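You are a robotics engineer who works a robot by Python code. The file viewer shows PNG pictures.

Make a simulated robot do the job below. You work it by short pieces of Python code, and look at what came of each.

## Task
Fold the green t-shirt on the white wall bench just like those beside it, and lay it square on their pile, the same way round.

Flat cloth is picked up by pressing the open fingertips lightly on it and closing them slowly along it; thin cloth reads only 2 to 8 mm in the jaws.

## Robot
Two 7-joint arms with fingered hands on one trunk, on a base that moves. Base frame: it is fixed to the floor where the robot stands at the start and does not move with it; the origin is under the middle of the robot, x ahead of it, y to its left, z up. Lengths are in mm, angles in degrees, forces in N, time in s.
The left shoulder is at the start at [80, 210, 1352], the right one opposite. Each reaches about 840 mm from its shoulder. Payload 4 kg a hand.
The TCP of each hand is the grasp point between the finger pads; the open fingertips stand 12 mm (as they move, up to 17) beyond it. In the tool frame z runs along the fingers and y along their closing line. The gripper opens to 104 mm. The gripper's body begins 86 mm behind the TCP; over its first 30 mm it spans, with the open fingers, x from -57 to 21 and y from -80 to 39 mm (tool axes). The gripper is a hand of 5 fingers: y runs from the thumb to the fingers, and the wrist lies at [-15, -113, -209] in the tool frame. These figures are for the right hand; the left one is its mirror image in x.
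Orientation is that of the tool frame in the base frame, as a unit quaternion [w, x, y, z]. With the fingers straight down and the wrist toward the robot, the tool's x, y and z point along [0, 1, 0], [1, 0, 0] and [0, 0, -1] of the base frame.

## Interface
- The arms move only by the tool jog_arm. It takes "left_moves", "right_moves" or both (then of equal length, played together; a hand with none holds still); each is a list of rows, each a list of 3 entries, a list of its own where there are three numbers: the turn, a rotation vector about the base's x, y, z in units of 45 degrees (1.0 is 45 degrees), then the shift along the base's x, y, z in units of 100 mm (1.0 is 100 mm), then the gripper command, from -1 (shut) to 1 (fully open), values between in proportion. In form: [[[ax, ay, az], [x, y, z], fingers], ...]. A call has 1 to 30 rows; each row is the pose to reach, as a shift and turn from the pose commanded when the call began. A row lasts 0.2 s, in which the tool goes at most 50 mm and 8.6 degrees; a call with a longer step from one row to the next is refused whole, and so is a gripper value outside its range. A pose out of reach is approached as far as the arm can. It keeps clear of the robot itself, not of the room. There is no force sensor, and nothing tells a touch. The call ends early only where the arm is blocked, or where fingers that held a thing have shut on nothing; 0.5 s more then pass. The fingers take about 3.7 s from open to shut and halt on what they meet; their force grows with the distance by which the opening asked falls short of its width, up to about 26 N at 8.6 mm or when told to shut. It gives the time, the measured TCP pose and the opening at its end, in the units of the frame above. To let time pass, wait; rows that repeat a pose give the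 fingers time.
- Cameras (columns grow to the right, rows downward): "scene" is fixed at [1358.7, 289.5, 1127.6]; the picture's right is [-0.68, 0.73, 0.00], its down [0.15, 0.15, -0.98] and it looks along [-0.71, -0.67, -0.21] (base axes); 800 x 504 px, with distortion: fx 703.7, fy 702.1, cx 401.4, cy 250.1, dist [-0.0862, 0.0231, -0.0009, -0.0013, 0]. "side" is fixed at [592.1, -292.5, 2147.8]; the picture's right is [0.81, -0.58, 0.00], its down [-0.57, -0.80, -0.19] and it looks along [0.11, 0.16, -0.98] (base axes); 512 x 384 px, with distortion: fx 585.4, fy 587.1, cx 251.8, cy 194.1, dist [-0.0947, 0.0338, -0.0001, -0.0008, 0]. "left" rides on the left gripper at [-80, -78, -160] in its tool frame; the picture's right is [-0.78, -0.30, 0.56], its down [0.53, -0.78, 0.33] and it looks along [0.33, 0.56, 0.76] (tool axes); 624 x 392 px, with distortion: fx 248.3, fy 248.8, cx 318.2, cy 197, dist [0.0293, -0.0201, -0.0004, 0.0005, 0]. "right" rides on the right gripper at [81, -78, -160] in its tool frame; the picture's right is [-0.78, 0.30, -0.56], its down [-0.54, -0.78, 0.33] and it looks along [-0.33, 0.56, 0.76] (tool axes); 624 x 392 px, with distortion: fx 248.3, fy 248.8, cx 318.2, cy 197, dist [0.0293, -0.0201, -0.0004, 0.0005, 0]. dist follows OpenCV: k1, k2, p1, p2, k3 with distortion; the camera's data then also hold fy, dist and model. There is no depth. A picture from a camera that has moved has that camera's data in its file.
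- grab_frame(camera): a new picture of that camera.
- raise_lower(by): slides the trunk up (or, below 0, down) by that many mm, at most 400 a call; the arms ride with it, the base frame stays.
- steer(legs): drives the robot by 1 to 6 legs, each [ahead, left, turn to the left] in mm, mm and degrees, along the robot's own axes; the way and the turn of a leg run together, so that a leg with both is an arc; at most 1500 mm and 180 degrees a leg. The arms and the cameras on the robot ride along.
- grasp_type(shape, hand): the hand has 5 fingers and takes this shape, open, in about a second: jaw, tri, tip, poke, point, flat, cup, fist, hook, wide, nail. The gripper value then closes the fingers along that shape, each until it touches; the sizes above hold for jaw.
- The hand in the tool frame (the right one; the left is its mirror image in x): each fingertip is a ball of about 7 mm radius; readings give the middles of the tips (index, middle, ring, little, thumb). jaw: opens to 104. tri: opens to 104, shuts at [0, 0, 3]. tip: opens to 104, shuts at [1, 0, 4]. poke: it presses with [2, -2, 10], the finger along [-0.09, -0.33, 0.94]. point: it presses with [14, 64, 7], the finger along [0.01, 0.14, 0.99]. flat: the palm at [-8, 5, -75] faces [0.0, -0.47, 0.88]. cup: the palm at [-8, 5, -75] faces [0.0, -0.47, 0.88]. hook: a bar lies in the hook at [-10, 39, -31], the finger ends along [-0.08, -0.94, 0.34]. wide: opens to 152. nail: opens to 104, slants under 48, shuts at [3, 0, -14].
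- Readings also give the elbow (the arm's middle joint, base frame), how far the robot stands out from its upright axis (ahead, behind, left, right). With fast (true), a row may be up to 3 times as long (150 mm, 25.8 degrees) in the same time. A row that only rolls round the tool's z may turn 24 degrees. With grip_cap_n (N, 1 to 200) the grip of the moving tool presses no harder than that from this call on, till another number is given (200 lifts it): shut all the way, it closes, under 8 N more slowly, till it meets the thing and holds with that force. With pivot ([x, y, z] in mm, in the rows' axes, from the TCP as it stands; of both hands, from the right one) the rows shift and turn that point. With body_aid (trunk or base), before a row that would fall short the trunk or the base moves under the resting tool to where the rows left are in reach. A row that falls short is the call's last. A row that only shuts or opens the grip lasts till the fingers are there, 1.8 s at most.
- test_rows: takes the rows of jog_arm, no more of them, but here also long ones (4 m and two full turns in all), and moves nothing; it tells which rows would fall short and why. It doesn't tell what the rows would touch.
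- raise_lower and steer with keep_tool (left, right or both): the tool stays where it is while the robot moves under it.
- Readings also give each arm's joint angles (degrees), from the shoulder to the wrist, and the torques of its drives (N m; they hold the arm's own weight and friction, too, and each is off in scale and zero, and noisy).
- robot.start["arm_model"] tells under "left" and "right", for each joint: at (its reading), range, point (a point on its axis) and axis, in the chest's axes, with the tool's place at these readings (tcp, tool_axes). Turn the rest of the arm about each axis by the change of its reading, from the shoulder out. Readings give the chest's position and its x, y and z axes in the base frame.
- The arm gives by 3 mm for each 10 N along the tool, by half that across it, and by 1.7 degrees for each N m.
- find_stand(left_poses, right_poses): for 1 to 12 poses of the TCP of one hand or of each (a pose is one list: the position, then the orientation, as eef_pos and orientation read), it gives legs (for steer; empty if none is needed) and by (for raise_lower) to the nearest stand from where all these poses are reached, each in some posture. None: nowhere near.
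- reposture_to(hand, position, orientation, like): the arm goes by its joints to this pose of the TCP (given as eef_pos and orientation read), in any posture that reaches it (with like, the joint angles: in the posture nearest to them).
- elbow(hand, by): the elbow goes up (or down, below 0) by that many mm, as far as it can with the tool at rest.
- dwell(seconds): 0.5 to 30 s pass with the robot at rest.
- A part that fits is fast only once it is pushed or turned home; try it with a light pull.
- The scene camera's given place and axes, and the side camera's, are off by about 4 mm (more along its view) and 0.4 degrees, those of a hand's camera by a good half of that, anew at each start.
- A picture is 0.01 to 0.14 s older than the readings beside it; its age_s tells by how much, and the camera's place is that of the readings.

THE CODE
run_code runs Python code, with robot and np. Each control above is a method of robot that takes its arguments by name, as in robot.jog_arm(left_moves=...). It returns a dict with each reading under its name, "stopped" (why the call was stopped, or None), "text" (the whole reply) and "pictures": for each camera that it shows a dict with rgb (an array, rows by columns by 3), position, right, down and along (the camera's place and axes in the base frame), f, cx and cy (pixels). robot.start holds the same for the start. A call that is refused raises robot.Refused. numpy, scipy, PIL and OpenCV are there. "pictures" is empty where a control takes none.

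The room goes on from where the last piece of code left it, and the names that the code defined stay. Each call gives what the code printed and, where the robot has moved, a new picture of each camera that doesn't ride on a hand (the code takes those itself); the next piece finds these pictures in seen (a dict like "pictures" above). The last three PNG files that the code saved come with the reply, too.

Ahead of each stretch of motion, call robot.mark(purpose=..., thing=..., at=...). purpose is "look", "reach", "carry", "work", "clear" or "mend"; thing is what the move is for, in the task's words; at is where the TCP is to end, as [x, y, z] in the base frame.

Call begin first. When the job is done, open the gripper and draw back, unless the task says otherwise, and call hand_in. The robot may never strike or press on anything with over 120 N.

Request:
begin()

```text
The code runs in /workdir/runs/start0.
time_s: 0.0
left_eef_pos: [460.8, 102.2, 1069.3]
left_orientation: [0.0, 0.707, 0.707, 0.0]
left_finger_gap: 103.7
left_shape: jaw
left_fingertips: [[-5.9, 58.3, 2.6], [10.9, 59.1, 3.4], [28.2, 59.5, 0.3], [43.2, 56.9, -19.4], [-0.4, -59.2, 1.9]]
left_joint angles: [-12.5, 18.2, -7.9, 114.7, -10.0, -97.6, 16.3]
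left_joint torques: [-0.08, 7.22, -0.5, 4.78, -0.22, 0.95, -0.05]
left_elbow: [154.0, 196.0, 1061.0]
right_eef_pos: [383.3, -253.4, 1118.1]
right_orientation: [-0.001, 0.707, 0.707, -0.001]
right_finger_gap: 103.7
right_shape: jaw
right_fingertips: [[6.7, 57.0, 2.9], [-10.2, 59.4, 3.6], [-27.5, 58.7, 0.1], [-42.1, 56.5, -19.1], [-0.4, -58.9, 1.9]]
right_joint angles: [-50.6, 67.0, 87.9, 133.9, -37.5, -98.1, -72.2]
right_joint torques: [-0.18, 7.46, -3.41, 1.57, 0.78, 0.33, 0.0]
right_elbow: [240.0, 16.0, 1234.0]
trunk travel left (down, up): [-727.0, 113.0]
robot x, y, heading: [1.5, -2.4, -0.0]
stands out: [540.0, 270.0, 290.0, 320.0]
chest position: [2.9, 0.2, 1352.2]
chest axes: [[1.0, 0.0, -0.0021], [0.0, 1.0, -0.0002], [0.0021, 0.0002, 1.0]]
at 0 s; pictures: scene, side
```

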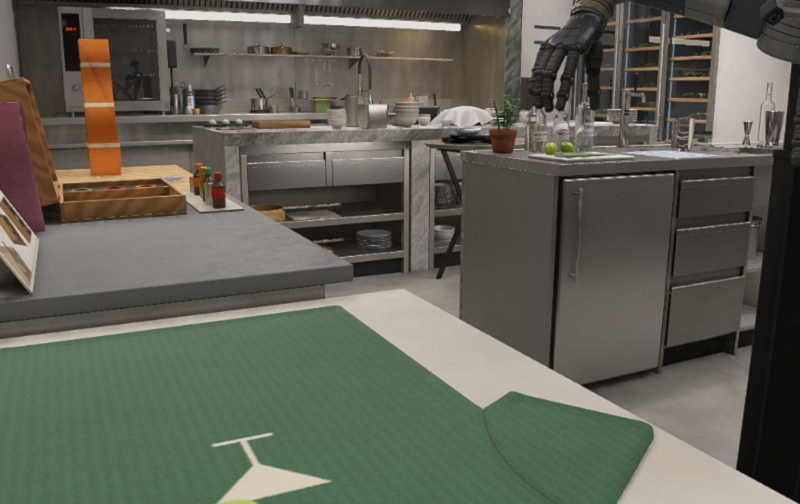

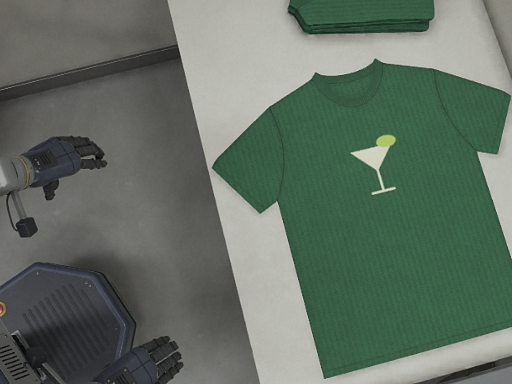

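```python
from PIL import Image
import cv2, json
print(robot.start.keys())
print({k:v for k,v in robot.start.items() if k not in('pictures','text')})
P={}
for c in ['scene','side','left','right']:
    r=robot.grab_frame(camera=c)
    p=r['pictures'][c]; P[c]=p
    print(c,{k:(v if k!='rgb' else v.shape) for k,v in p.items()})
def sv(p,name,s=2):
    im=Image.fromarray(p['rgb'] if isinstance(p,dict) else p)
    im.resize((int(im.width*s),int(im.height*s)),Image.LANCZOS).save(name)
sv(P['side'],'side.png',3);sv(P['left'],'left.png');sv(P['right'],'right.png')
```

```text
dict_keys(['stopped', 'text', 'time_s', 'left_eef_pos', 'left_orientation', 'left_finger_gap', 'left_shape', 'left_fingertips', 'left_joint angles', 'left_joint torques', 'left_elbow', 'right_eef_pos', 'right_orientation', 'right_finger_gap', 'right_shape', 'right_fingertips', 'right_joint angles', 'right_joint torques', 'right_elbow', 'trunk travel left (down, up)', 'robot x, y, heading', 'stands out', 'chest position', 'chest axes', 'pictures', 'arm_model'])
{'stopped': None, 'time_s': 0.0, 'left_eef_pos': [460.8, 102.2, 1069.3], 'left_orientation': [0.0, 0.707, 0.707, 0.0], 'left_finger_gap': 103.7, 'left_shape': 'jaw', 'left_fingertips': [[-5.9, 58.3, 2.6], [10.9, 59.1, 3.4], [28.2, 59.5, 0.3], [43.2, 56.9, -19.4], [-0.4, -59.2, 1.9]], 'left_joint angles': [-12.5, 18.2, -7.9, 114.7, -10.0, -97.6, 16.3], 'left_joint torques': [-0.08, 7.22, -0.5, 4.78, -0.22, 0.95, -0.05], 'left_elbow': [154.0, 196.0, 1061.0], 'right_eef_pos': [383.3, -253.4, 1118.1], 'right_orientation': [-0.001, 0.707, 0.707, -0.001], 'right_finger_gap': 103.7, 'right_shape': 'jaw', 'right_fingertips': [[6.7, 57.0, 2.9], [-10.2, 59.4, 3.6], [-27.5, 58.7, 0.1], [-42.1, 56.5, -19.1], [-0.4, -58.9, 1.9]], 'right_joint angles': [-50.6, 67.0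, 87.9, 133.9, -37.5, -98.1, -72.2], 'right_joint torques': [-0.18, 7.46, -3.41, 1.57, 0.78, 0.33, 0.0], 'right_elbow': [240.0, 16.0, 1234.0], 'trunk travel left (down, up)': [-727.0, 113.0], 'robot x, y, heading': [1.5, -2.4, -0.0], 'stands out': [540.0, 270.0, 290.0, 320.0], 'chest position': [2.9, 0.2, 1352.2], 'chest axes': [[1.0, 0.0, -0.0021], [0.0, 1.0, -0.0002], [0.0021, 0.0002, 1.0]], 'arm_model': {'left': {'at': [-12.53, 18.23, -7.85, 114.73, -9.98, -97.58, 16.29], 'range': [[-107.0, 107.0], [-66.0, 124.0], [-147.0, 147.0], [2.0, 147.0], [-164.0, 164.0], [-115.0, 115.0], [-172.0, 172.0]], 'point': [[77.0, 209.8, 70.3], [77.1, 209.8, 0.3], [104.8, 203.7, -85.1], [151.6, 196.2, -290.7], [203.7, 173.6, -210.8], [342.0, 116.8, -72.0], [384.4, 116.8, -127.8]], 'axis': [[-0.0021, -0.0002, 1.0], [-0.2169, -0.9762, -0.0006], [-0.3074, 0.0677, 0.9492], [-0.3415, -0.9389, -0.0436], [-0.6782, 0.2783, -0.6802], [-0.2235, -0.9598, -0.1698], [-0.6046, -0.0001, 0.7966]], 'slides': [False, False, False, False, False, False, False], 'tcp': [456.2, 101.8, -280.8], 'tool_axes': [[0.0001, 1.0, 0.0002], [1.0, -0.0001, 0.0034], [0.0034, 0.0002, -1.0]]}, 'right': {'at': [-50.56, 67.02, 87.89, 133.94, -37.53, -98.15, -72.24], 'range': [[-107.0, 107.0], [-66.0, 124.0], [-147.0, 147.0], [2.0, 147.0], [-164.0, 164.0], [-115.0, 115.0], [-172.0, 172.0]], 'point': [[77.0, -210.2, 70.2], [77.1, -210.2, 0.2], [129.8, -146.2, -34.8], [237.2, 15.6, -117.2], [232.9, -76.5, -83.7], [264.7, -268.8, -23.4], [306.9, -268.8, -79.3]], 'axis': [[0.0021, 0.0002, -1.0], [0.7723, -0.6352, 0.0015], [0.5856, 0.7111, -0.3891], [-0.2175, -0.3245, -0.9205], [0.1558, -0.9426, 0.2955], [-0.7594, -0.3056, -0.5744], [0.6032, 0.0001, -0.7976]], 'slides': [False, False, False, False, False, False, False], 'tcp': [378.5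, -253.8, -232.5], 'tool_axes': [[-0.0005, 1.0, -0.0003], [1.0, 0.0005, 0.0018], [0.0018, -0.0003, -1.0]]}}}
scene {'position': array([1358.7,  289.5, 1127.6]), 'right': array([-0.6845,  0.7291,  0.    ]), 'down': array([ 0.1546,  0.1451, -0.9773]), 'along': array([-0.7125, -0.6689, -0.212 ]), 'f': 703.7, 'cx': 401.4, 'cy': 250.1, 'fy': 702.1, 'dist': array([-0.0862,  0.0231, -0.0009, -0.0013,  0.    ]), 'model': 'radial', 'age_s': 0.042, 'rgb': (504, 800, 3)}
side {'position': array([ 592.1, -292.5, 2147.8]), 'right': array([ 0.8146, -0.5801,  0.    ]), 'down': array([-0.569 , -0.799 , -0.1944]), 'along': array([ 0.1128,  0.1584, -0.9809]), 'f': 585.4, 'cx': 251.8, 'cy': 194.1, 'fy': 587.1, 'dist': array([-0.0947,  0.0338, -0.0001, -0.0008,  0.    ]), 'model': 'radial', 'age_s': 0.019, 'rgb': (384, 512, 3)}
left {'position': array([ 383.5,   21.9, 1228.9]), 'right': array([-0.2981, -0.776 , -0.5559]), 'down': array([-0.7773,  0.5353, -0.3305]), 'along': array([ 0.554 ,  0.3335, -0.7628]), 'f': 248.3, 'cx': 318.2, 'cy': 197.0, 'fy': 248.8, 'dist': array([ 0.0293, -0.0201, -0.0004,  0.0005,  0.    ]), 'model': 'radial', 'age_s': 0.04, 'rgb': (392, 624, 3)}
right {'position': array([ 304.6, -172.3, 1277.8]), 'right': array([ 0.2985, -0.7755,  0.5563]), 'down': array([-0.7782, -0.5352, -0.3285]), 'along': array([ 0.5525, -0.3349, -0.7633]), 'f': 248.3, 'cx': 318.2, 'cy': 197.0, 'fy': 248.8, 'dist': array([ 0.0293, -0.0201, -0.0004,  0.0005,  0.    ]), 'model': 'radial', 'age_s': 0.022, 'rgb': (392, 624, 3)}
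at 0 s; pictures: side.png, left.png, right.png
```

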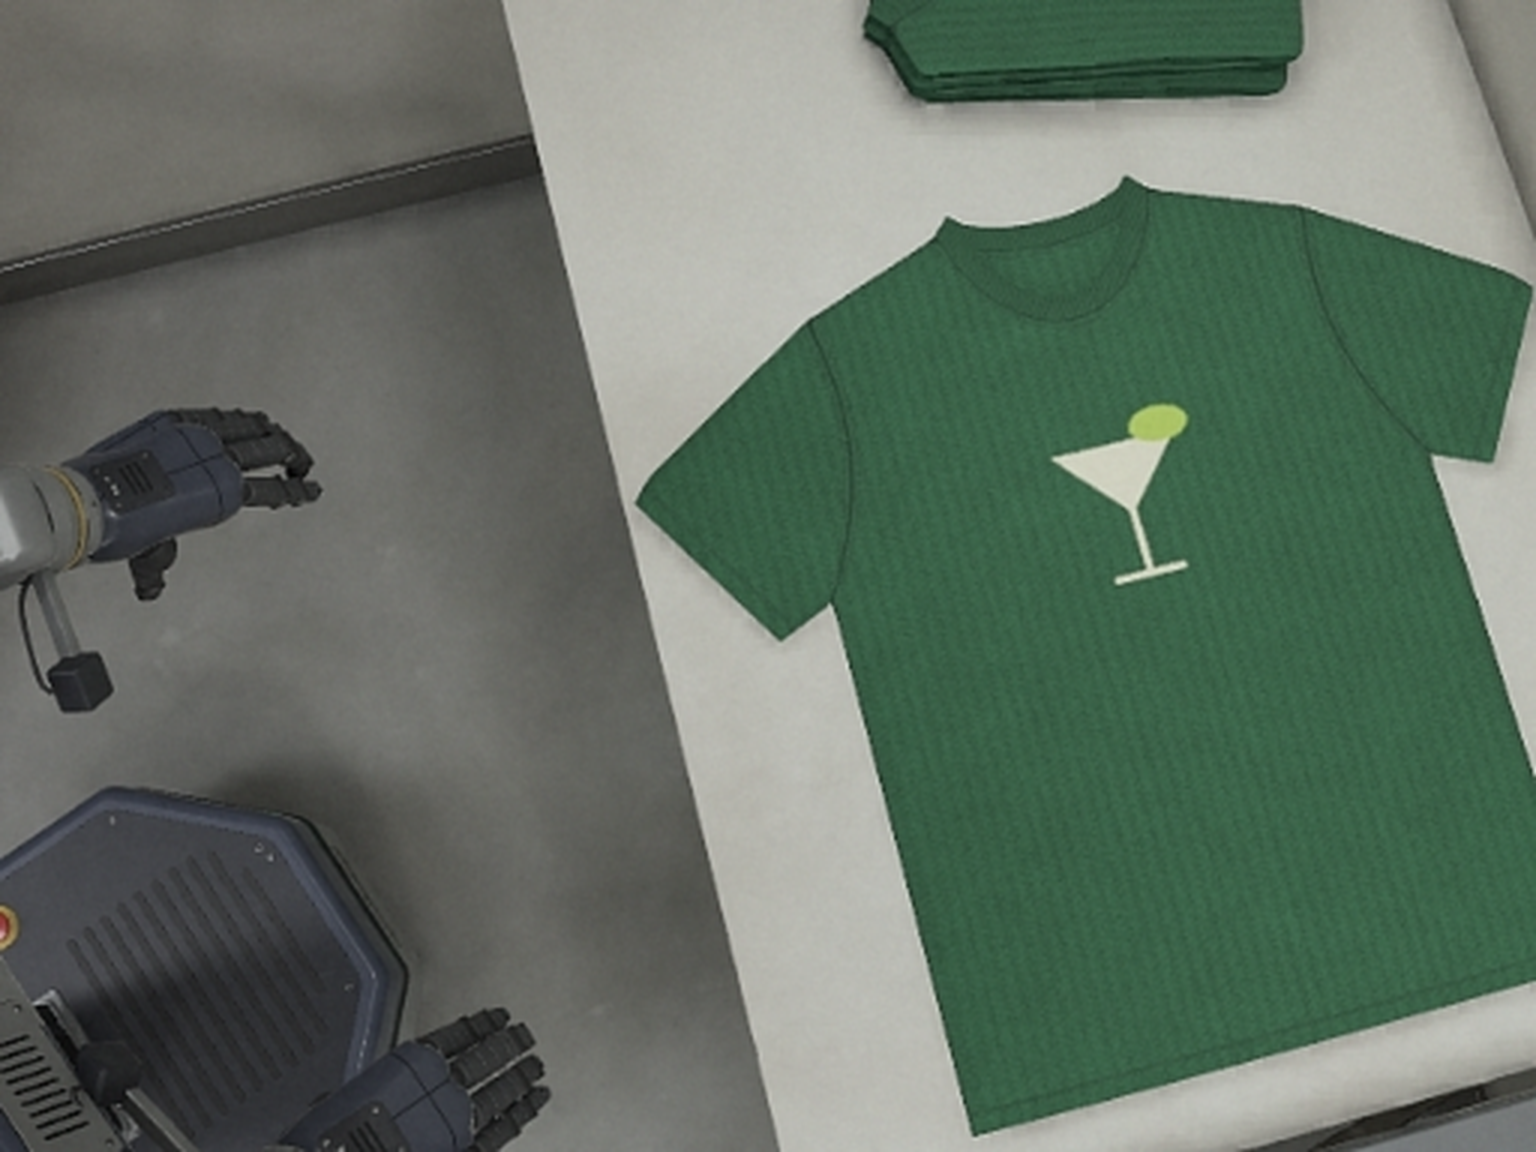

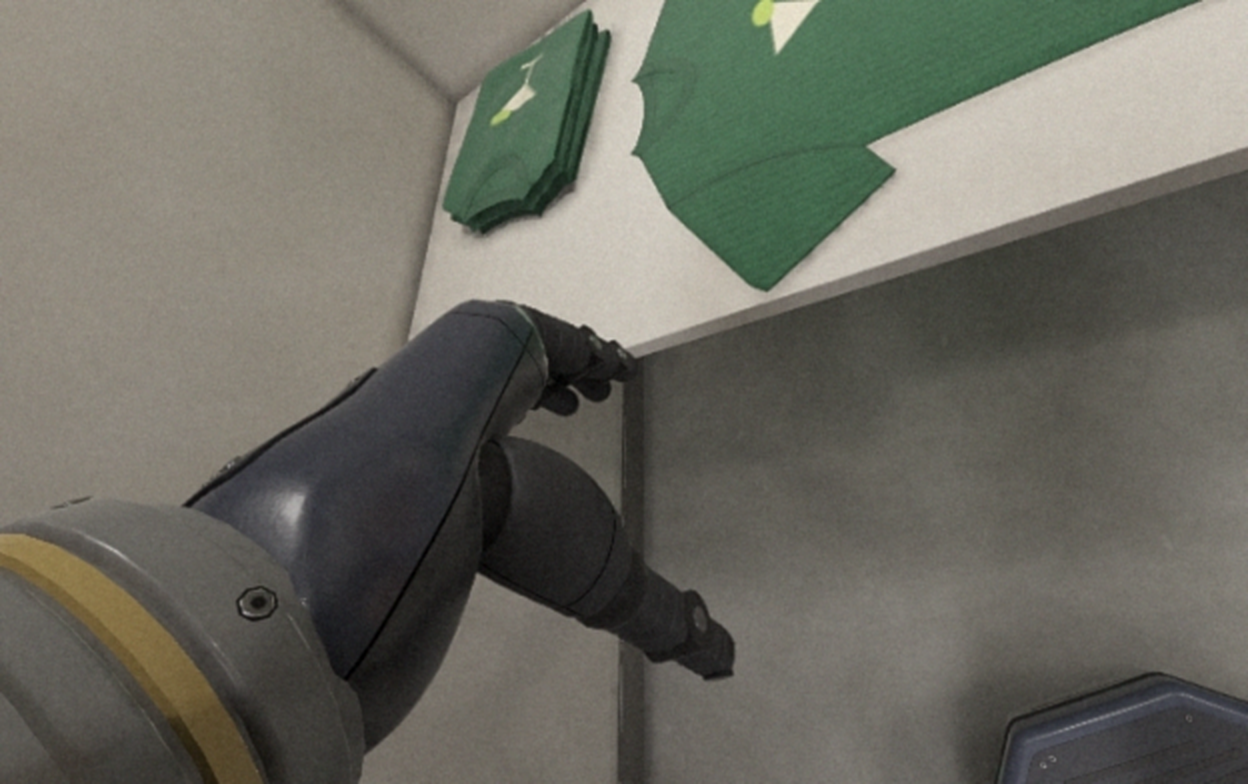

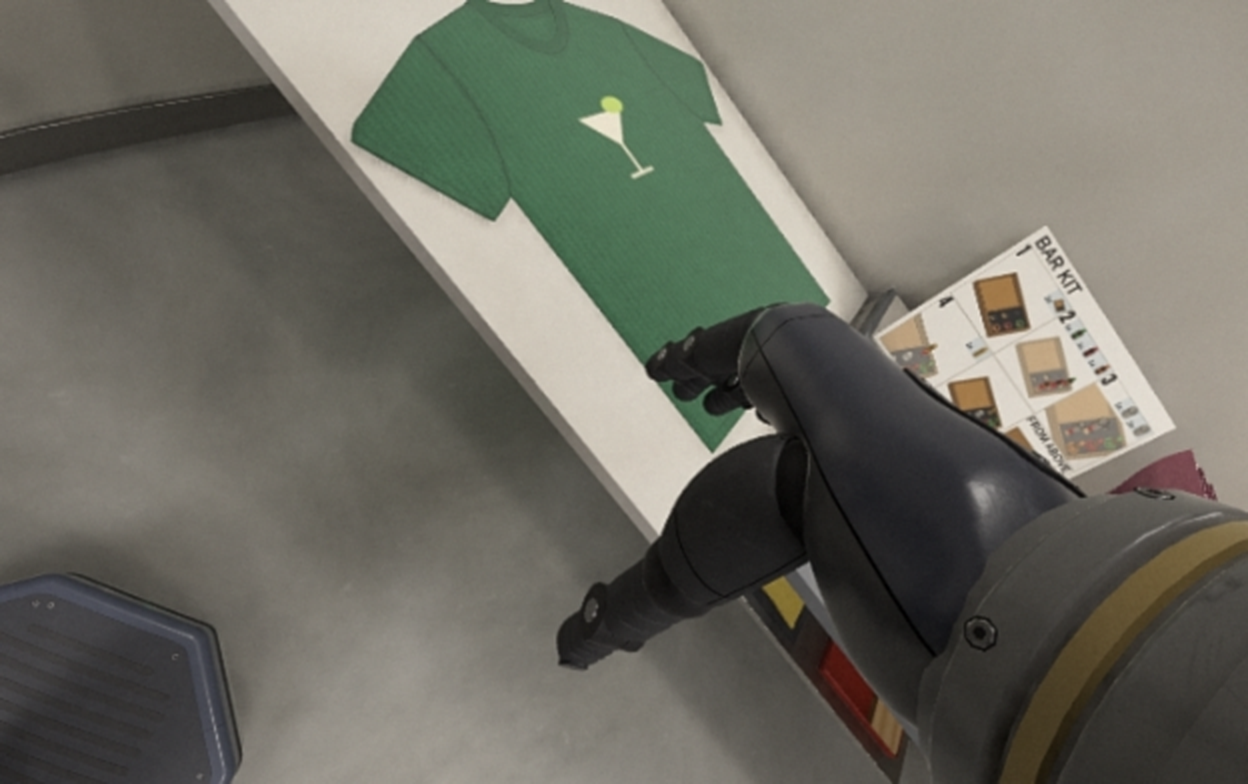

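```python
def K(p): return np.array([[p['f'],0,p['cx']],[0,p.get('fy',p['f']),p['cy']],[0,0,1.]])
def Rm(p): return np.array([p['right'],p['down'],p['along']],float)
def ray(p,u,v):
    x=cv2.undistortPointsIter(np.array([[[u,v]]],float),K(p),np.array(p['dist'],float),None,None,(cv2.TERM_CRITERIA_COUNT|cv2.TERM_CRITERIA_EPS,100,1e-9))[0,0]
    d=Rm(p).T@np.array([x[0],x[1],1]);return np.array(p['position'],float),d/np.linalg.norm(d)
def onz(p,u,v,z):
    o,d=ray(p,u,v);return o+d*(z-o[2])/d[2]
def proj(p,X):
    X=np.atleast_2d(np.array(X,float));c=(X-p['position'])@Rm(p).T
    x=c[:,0]/c[:,2];y=c[:,1]/c[:,2];r2=x*x+y*y;k1,k2,p1,p2,k3=p['dist']
    f=1+k1*r2+k2*r2**2+k3*r2**3
    xd=x*f+2*p1*x*y+p2*(r2+2*x*x);yd=y*f+p1*(r2+2*y*y)+2*p2*x*y
    out=np.stack([xd*p['f']+p['cx'],yd*p.get('fy',p['f'])+p['cy']],1)
    out[(c[:,2]<=0)|(r2>3.2)]=-1e4
    return out
def tri(obs):
    A=np.zeros((3,3));b=np.zeros(3);rs=[ray(*o) for o in obs]
    for o,d in rs:
        M=np.eye(3)-np.outer(d,d);A+=M;b+=M@o
    X=np.linalg.solve(A,b)
    return X.round(1),[round(float(np.linalg.norm(np.cross(X-o,d))),1) for o,d in rs]
s=lambda u,v:(P['side'],(u+.5)/3-.5,(v+.5)/3-.5)
l=lambda u,v:(P['left'],(u+.5)/2-.5,(v+.5)/2-.5)
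r=lambda u,v:(P['right'],(u+.5)/2-.5,(v+.5)/2-.5)
c=lambda u,v:(P['scene'],u,v)
print('sleeve tip',tri([s(636,502),l(766,291),r(352,140),c(654,430)]))
print('sleeve low',tri([s(781,641),l(896,171),r(495,221),c(513,391)]))
print('armpit',tri([s(833,603),l(868,146),r(511,198),c(483,409)]))
print('hem near',tri([s(973,1136),r(712,452),c(339,305)]))
print('stem base l',tri([s(1116,582),r(632,177),c(272,434)]))
print('stem base r',tri([s(1186,564),r(652,168),c(213,445)]))
print('glass l',tri([s(1052,459),r(579,120),c(331,481)]))
print('far sleeve low',tri([s(1494,462),r(722,125)]))
print('collar l',tri([s(946,217),l(634,153)]))
print('collar r',tri([s(1127,176),l(634,80)]))
print('pile',tri([s(1302,55),l(590,11)]),tri([s(1285,92),l(610,32)]))
sv(P['scene'],'scene.png',2)
def crop(p,box,name,s=5):
    im=Image.fromarray(p['rgb']).crop(box);im.resize((im.width*s,im.height*s),Image.BICUBIC).save(name)
crop(P['left'],(200,0,350,130),'c1.png',8)
crop(P['side'],(270,0,450,60),'c2.png',8)
```

```text
sleeve tip (array([709.8,  31.2, 799.1]), [3.3, 1.8, 6.4, 1.9])
sleeve low (array([ 735.6, -124.9,  803.9]), [1.4, 3.1, 5.7, 1.8])
armpit (array([ 787.2, -125. ,  799.3]), [2.8, 2.1, 3.6, 1.1])
hem near (array([ 640.2, -512.3,  804.3]), [5.9, 0.7, 6.4])
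stem base l (array([ 979.1, -241.4,  801.4]), [3.7, 2.8, 1.6])
stem base r (array([1033.2, -262.4,  801.2]), [3.7, 2.4, 1.9])
glass l (array([ 997.7, -133.3,  801.2]), [3.8, 3.8, 0.7])
far sleeve low (array([1287. , -341.8,  804.7]), [2.7, 2.7])
collar l (array([1050.7,   81.4,  799.5]), [2.4, 2.4])
collar r (array([1196.3,   25.3,  798.7]), [1.3, 1.3])
pile (array([1361.3,   18.5,  846.3]), [2.0, 2.0]) (array([1352.3,   10.7,  804.2]), [2.3, 2.3])
at 0 s; pictures: scene.png, c1.png, c2.png
```

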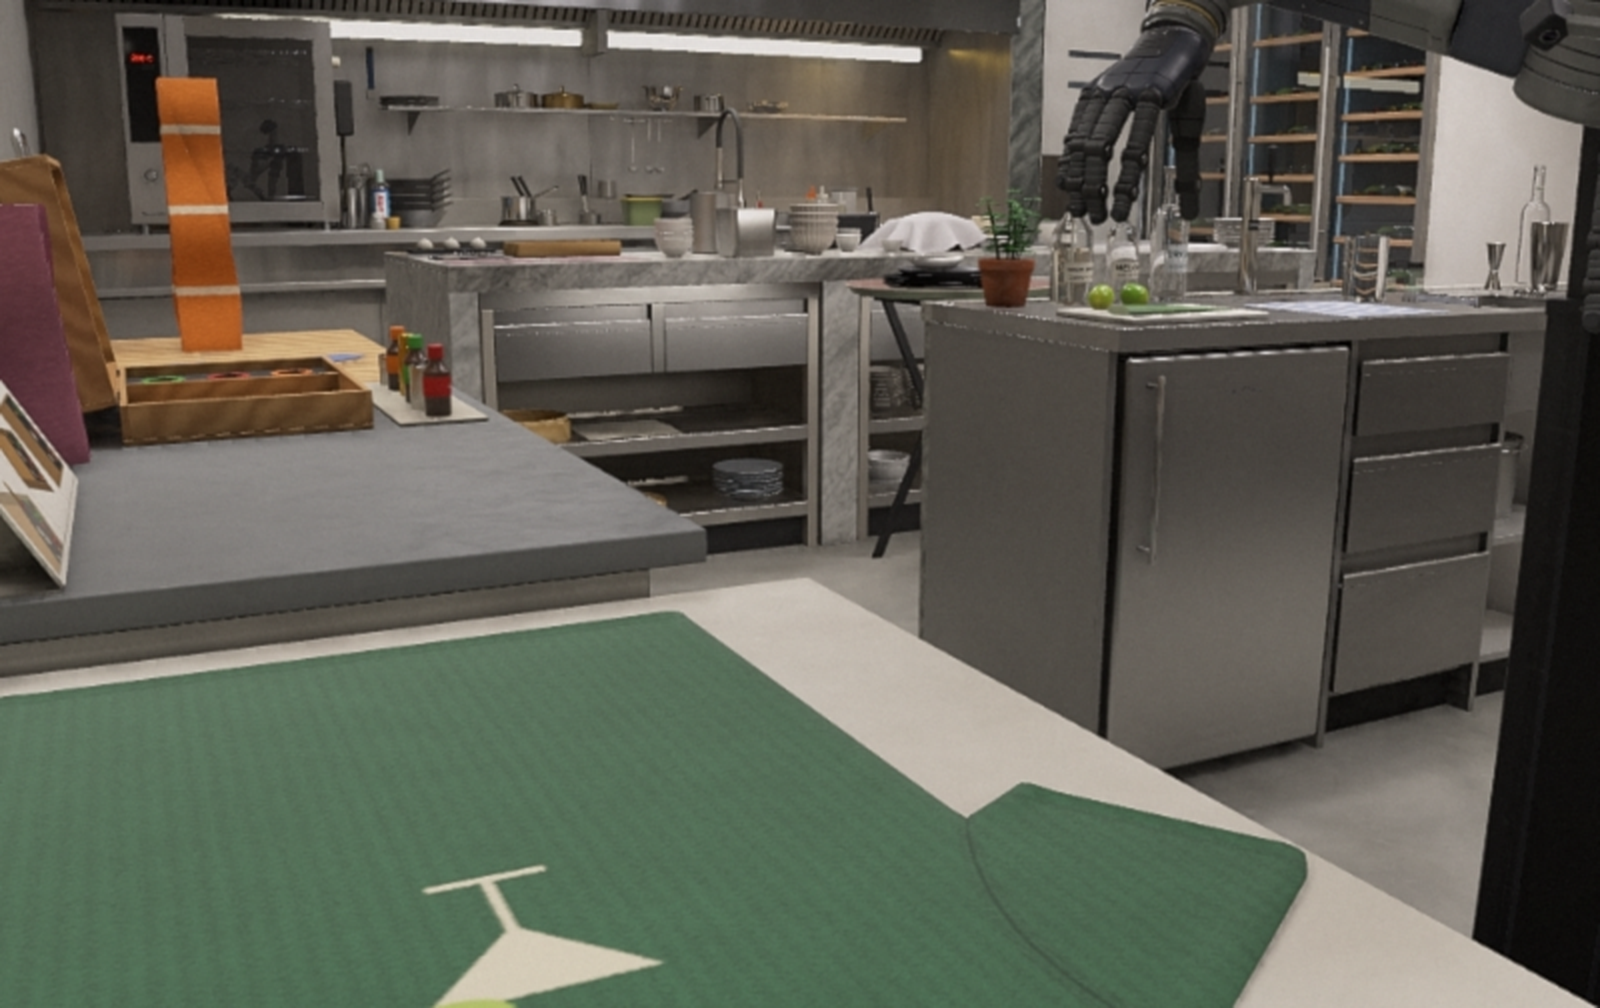

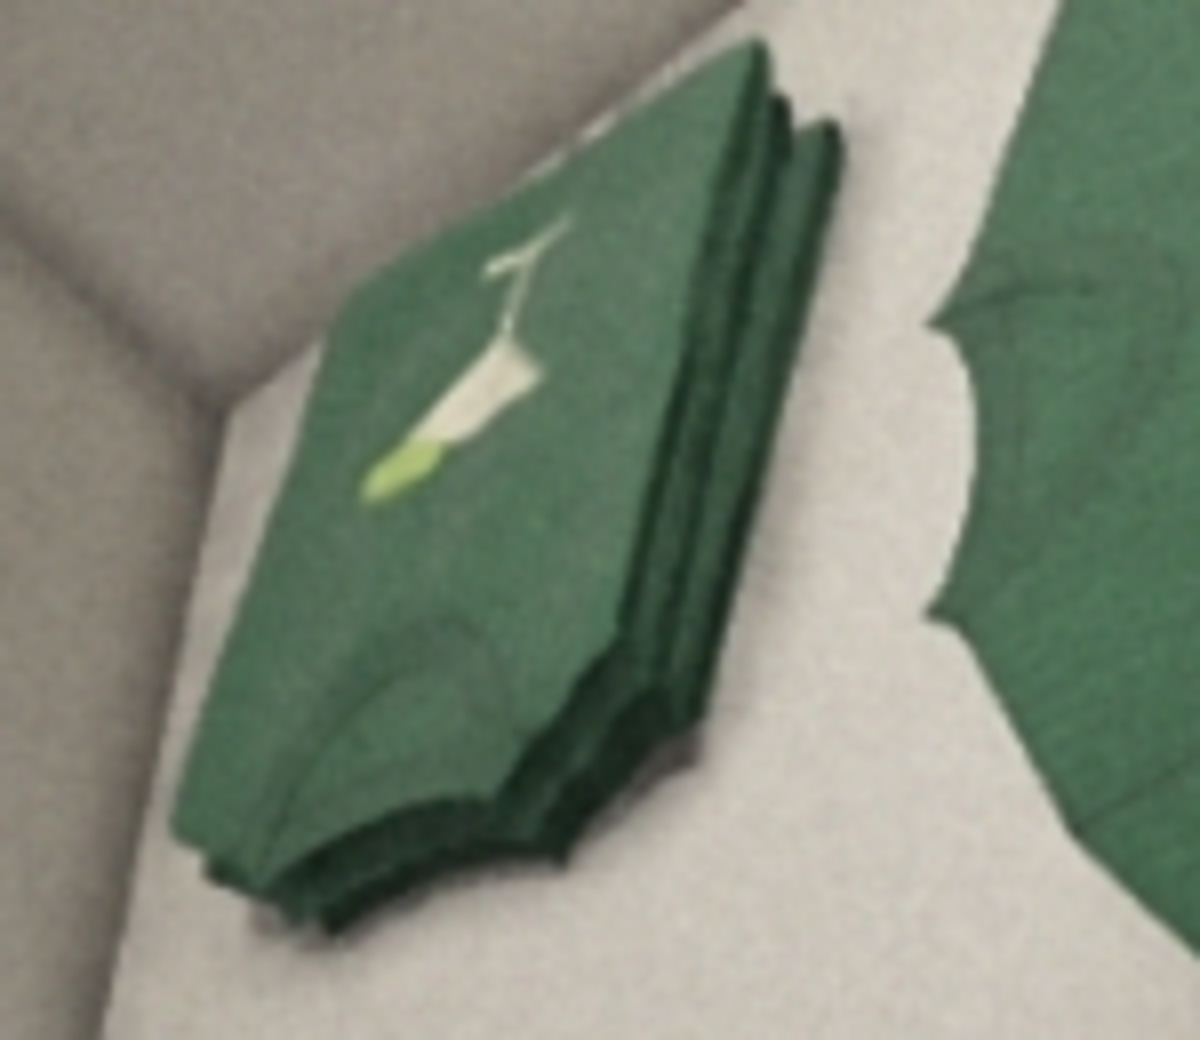

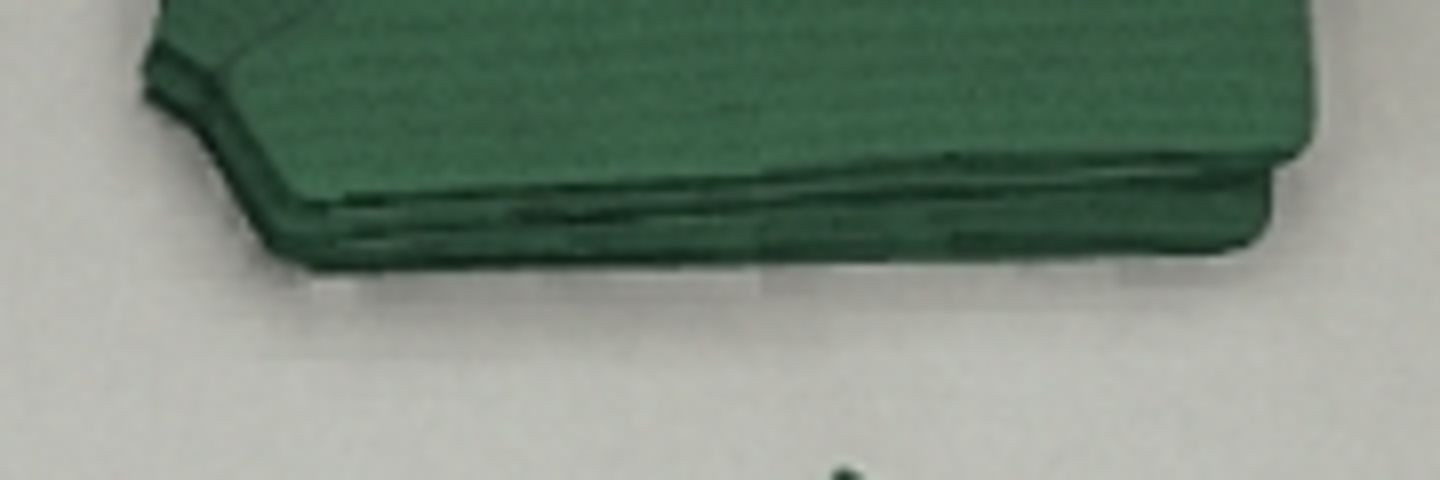

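```python
a=onz(*s(503,0),799);b=onz(*s(779,1150),799);print(a,b)
d=(a-b)/np.linalg.norm(a-b);print(np.degrees(np.arctan2(d[0],d[1])))
print('corner',onz(*c(404,289),799), 'front',onz(*c(790,500),799))
TH=-np.arctan2(d[0],d[1])   # bench frame heading
U=np.array([np.cos(TH),np.sin(TH),0]);V=np.array([-np.sin(TH),np.cos(TH),0]);Z=np.array([0,0,1.])
RB=np.array([U,V,Z]).T
def B(X): return RB.T@np.array(X,float)
def W(x): return RB@np.array(x,float)
def ortho(p,z=801,ur=(450,1450),vr=(-450,950),s=0.9,name=None,grid=100):
    # picture: up = +u , left = +v
    us=np.arange(ur[1],ur[0],-1/s);vs=np.arange(vr[1],vr[0],-1/s)
    vv,uu=np.meshgrid(vs,us)
    X=np.stack([uu.ravel(),vv.ravel(),np.full(uu.size,z)],1)@RB.T
    q=proj(p,X).astype(np.float32)
    im=cv2.remap(p['rgb'],q[:,0].reshape(uu.shape),q[:,1].reshape(uu.shape),cv2.INTER_CUBIC)
    im=np.ascontiguousarray(im)
    if grid:
        ov=im.copy()
        for u in range(int(np.ceil(ur[0]/grid))*grid,ur[1],grid):
            y=int(round((ur[1]-u)*s));cv2.line(ov,(0,y),(im.shape[1],y),(255,255,0),1);cv2.putText(im,str(u),(2,y-2),0,0.45,(255,0,0),1);cv2.putText(ov,str(u),(2,y-2),0,0.45,(255,0,0),1)
        for v in range(int(np.ceil(vr[0]/grid))*grid,vr[1],grid):
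            x=int(round((vr[1]-v)*s));cv2.line(ov,(x,0),(x,im.shape[0]),(255,255,0),1);cv2.putText(im,str(v),(x+2,12),0,0.45,(255,0,0),1);cv2.putText(ov,str(v),(x+2,12),0,0.45,(255,0,0),1)
        im=cv2.addWeighted(im,0.7,ov,0.3,0)
    if name: Image.fromarray(im).save(name)
    return im
ortho(P['side'],name='o1.png',vr=(-450,1100));ortho(P['left'],z=801,name='o2.png',vr=(-450,1100),ur=(450,1550));ortho(P['left'],z=846,name='o3.png',ur=(850,1450),vr=(350,950),s=1.5)
for n,pt in dict(tip=(636,502),low=(781,641),pit=(833,603),hem=(973,1136),sh=(811,320),col=(946,217),col2=(1127,176),sh2=(1300,207),tip2=(1533,287),low2=(1494,462),pit2=(1432,455),hem2=(1535,980),side2=(1535,772),stem=(1151,572)).items(): print(n,B(onz(*s(*pt),801)).round())
print(B(a),B(b),B(onz(*c(404,289),799)))
```

```text
[864.02975118 459.81453188 799.        ] [ 512.7474341  -433.05511654  799.        ]
21.47619865289149
corner [ 486.53780039 -523.02869182  799.        ] front [758.30677783 176.98274604 799.        ]
tip [646. 290. 801.]
low [730. 155. 801.]
pit [777. 174. 801.]
hem [ 778. -241.  801.]
sh [818. 403. 801.]
col [947. 462. 801.]
col2 [1103.  462.  801.]
sh2 [1236.  402.  801.]
tip2 [1406.  290.  801.]
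low2 [1324.  156.  801.]
pit2 [1276.  174.  801.]
hem2 [1227. -240.  801.]
side2 [1276.  -89.  801.]
stem [1026.  137.  801.]
[635.69508386 744.22347115 799.        ] [ 635.69508386 -215.26361859  799.        ] [ 644.24583942 -308.58603673  799.        ]
at 0 s; pictures: o1.png, o2.png, o3.png
```

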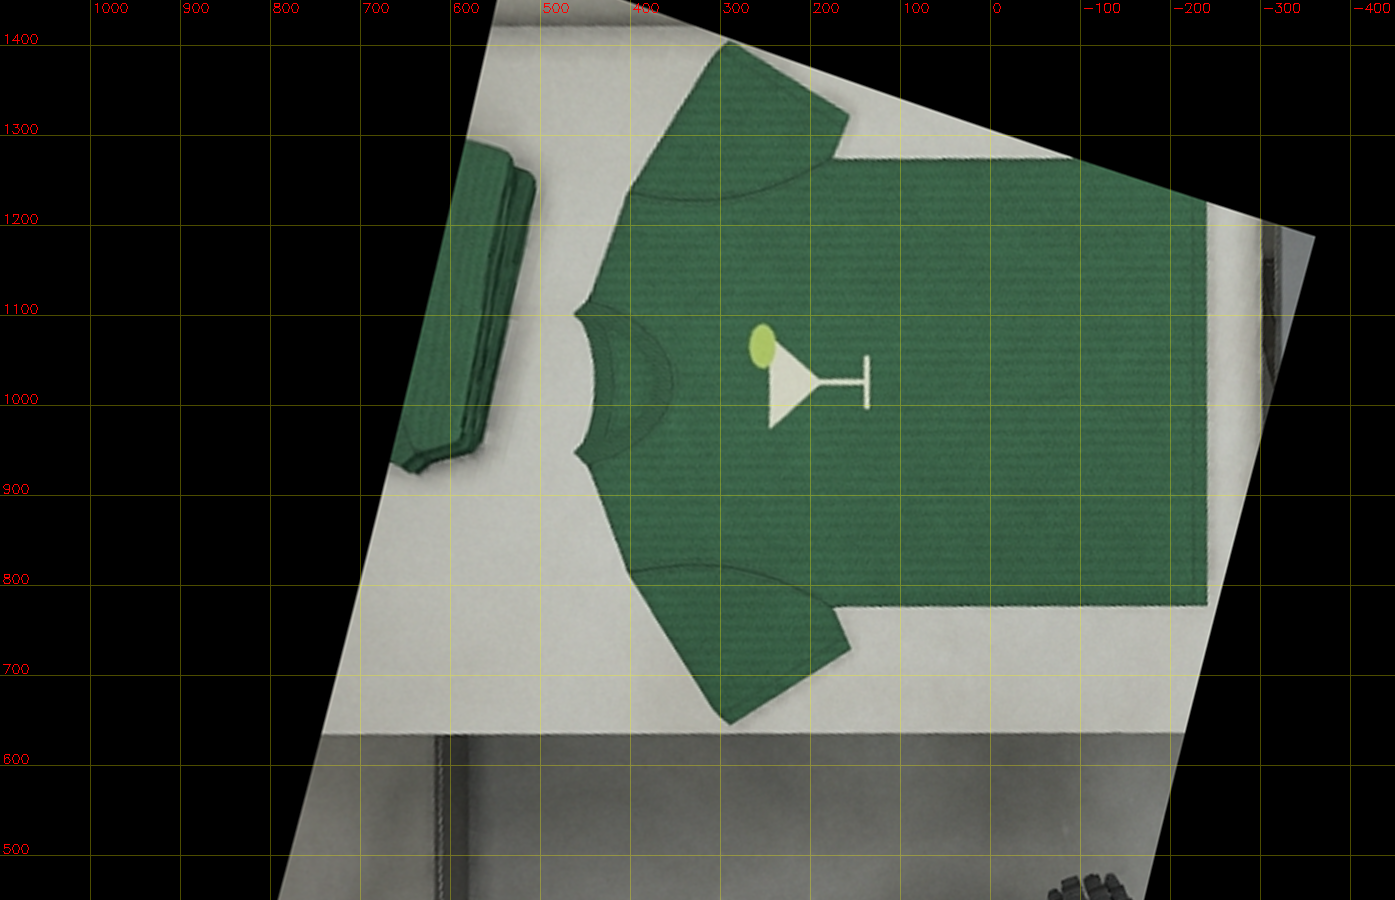

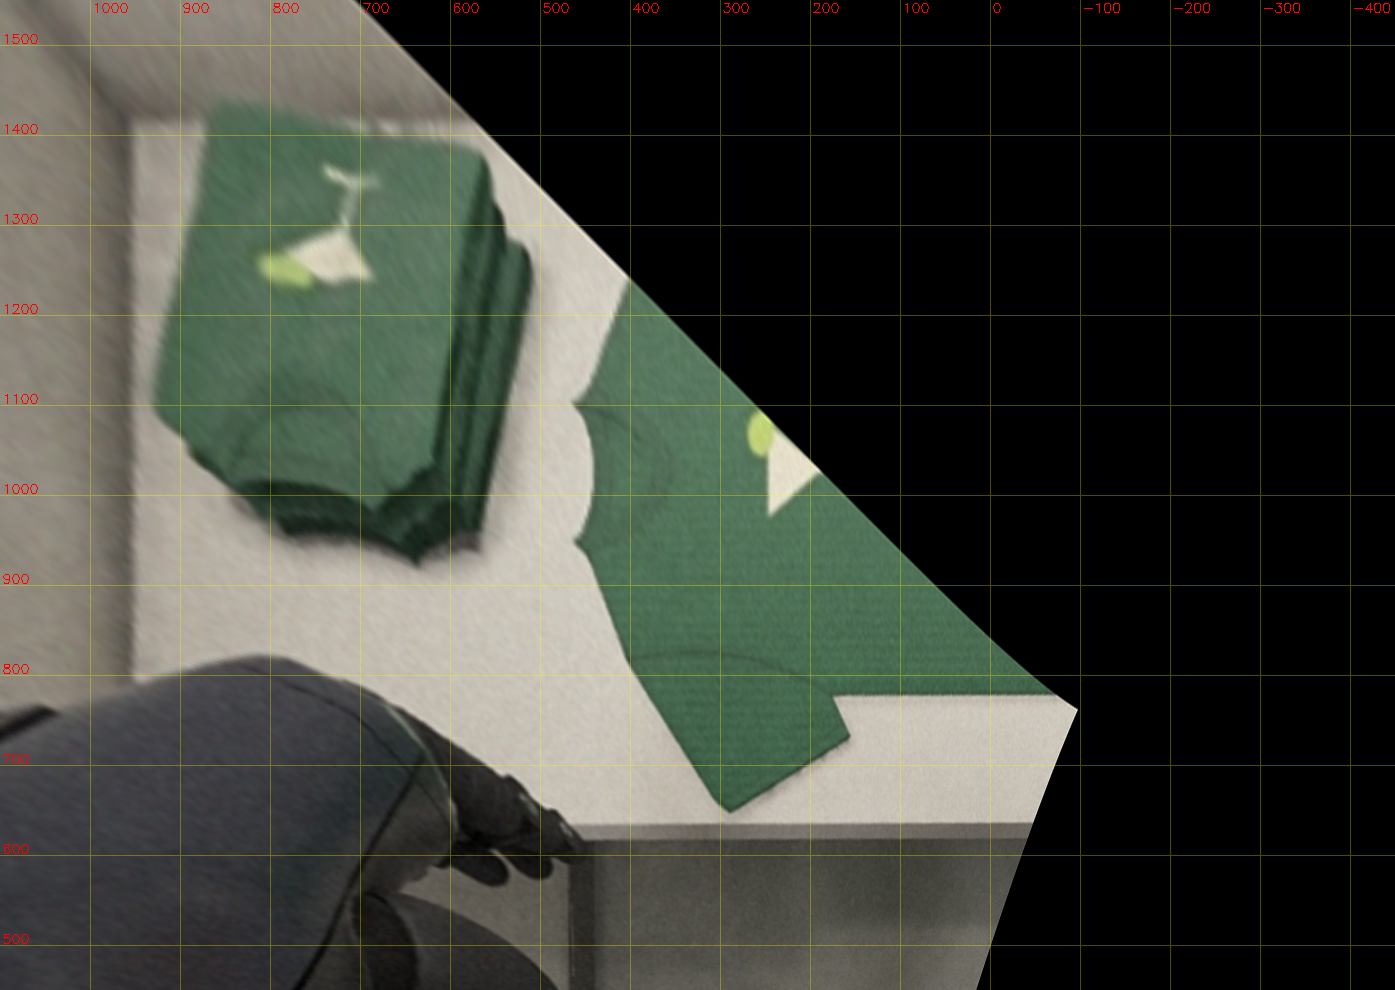

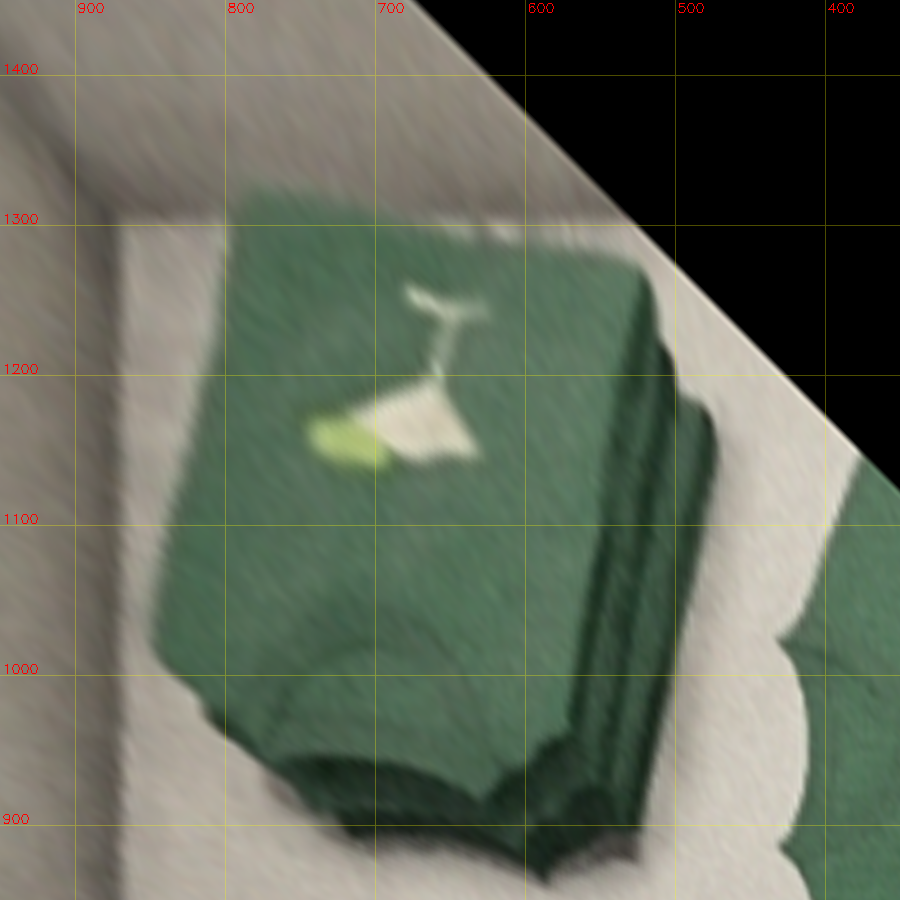

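```python
# column silhouette in the scene camera
for uv in [(772,152),(737,470),(790,70),(799,300)]:
    o,d=ray(*c(*uv))
    for y in (-100,-50,0,50,100):
        t=(y-o[1])/d[1];print(uv,y,(o+t*d).round(),end=' | ')
    print()
# base outline in side camera
for z in (150,250,300):
    print(z,[onz(*s(*q),z).round()[:2].tolist() for q in [(112,788),(305,818),(408,975),(40,1000),(95,1065),(0,950)]])
print('counter corner',[B(onz(*c(353,264),z)).round() for z in (850,880,900)])
print('scene cam',B(P['scene']['position']).round(), proj(P['left'],P['scene']['position']),proj(P['right'],P['scene']['position']))
ortho(P['right'],name='o1.png',vr=(-900,700),ur=(450,1550),s=0.8)
crop(P['side'],(0,240,200,384),'c2.png',6)
im=P['scene']['rgb'][:,600:].astype(float);im=(255*(im/255)**0.5).astype(np.uint8);sv(im,'c1.png',2.2)
```

```text
(772, 152) -100 [ -99. -100. 1032.] | (772, 152) -50 [  88.  -50. 1045.] | (772, 152) 0 [ 275.    0. 1057.] | (772, 152) 50 [ 462.   50. 1069.] | (772, 152) 100 [ 649.  100. 1081.] | 
(737, 470) -100 [-117. -100.  348.] | (737, 470) -50 [ 72. -50. 448.] | (737, 470) 0 [262.   0. 548.] | (737, 470) 50 [451.  50. 648.] | (737, 470) 100 [641. 100. 748.] | 
(790, 70) -100 [-172. -100. 1190.] | (790, 70) -50 [  25.  -50. 1182.] | (790, 70) 0 [ 221.    0. 1174.] | (790, 70) 50 [ 418.   50. 1166.] | (790, 70) 100 [ 614.  100. 1158.] | 
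(799, 300) -100 [-473. -100.  655.] | (799, 300) -50 [-238.  -50.  716.] | (799, 300) 0 [ -3.   0. 776.] | (799, 300) 50 [232.  50. 837.] | (799, 300) 100 [468. 100. 898.] | 
150 [[81.0, 265.0], [246.0, 107.0], [246.0, -107.0], [-114.0, 110.0], [-100.0, 13.0], [-123.0, 183.0]]
250 [[106.0, 237.0], [263.0, 87.0], [263.0, -116.0], [-79.0, 89.0], [-65.0, -2.0], [-87.0, 160.0]]
300 [[119.0, 223.0], [272.0, 77.0], [272.0, -121.0], [-61.0, 79.0], [-48.0, -10.0], [-69.0, 148.0]]
counter corner [array([ 733., -324.,  850.]), array([ 779., -206.,  880.]), array([ 810., -127.,  900.])]
scene cam [1158.  767. 1128.] [[161.72884635  -9.45430045]] [[-10000. -10000.]]
at 0 s; pictures: o1.png, c2.png, c1.png
```

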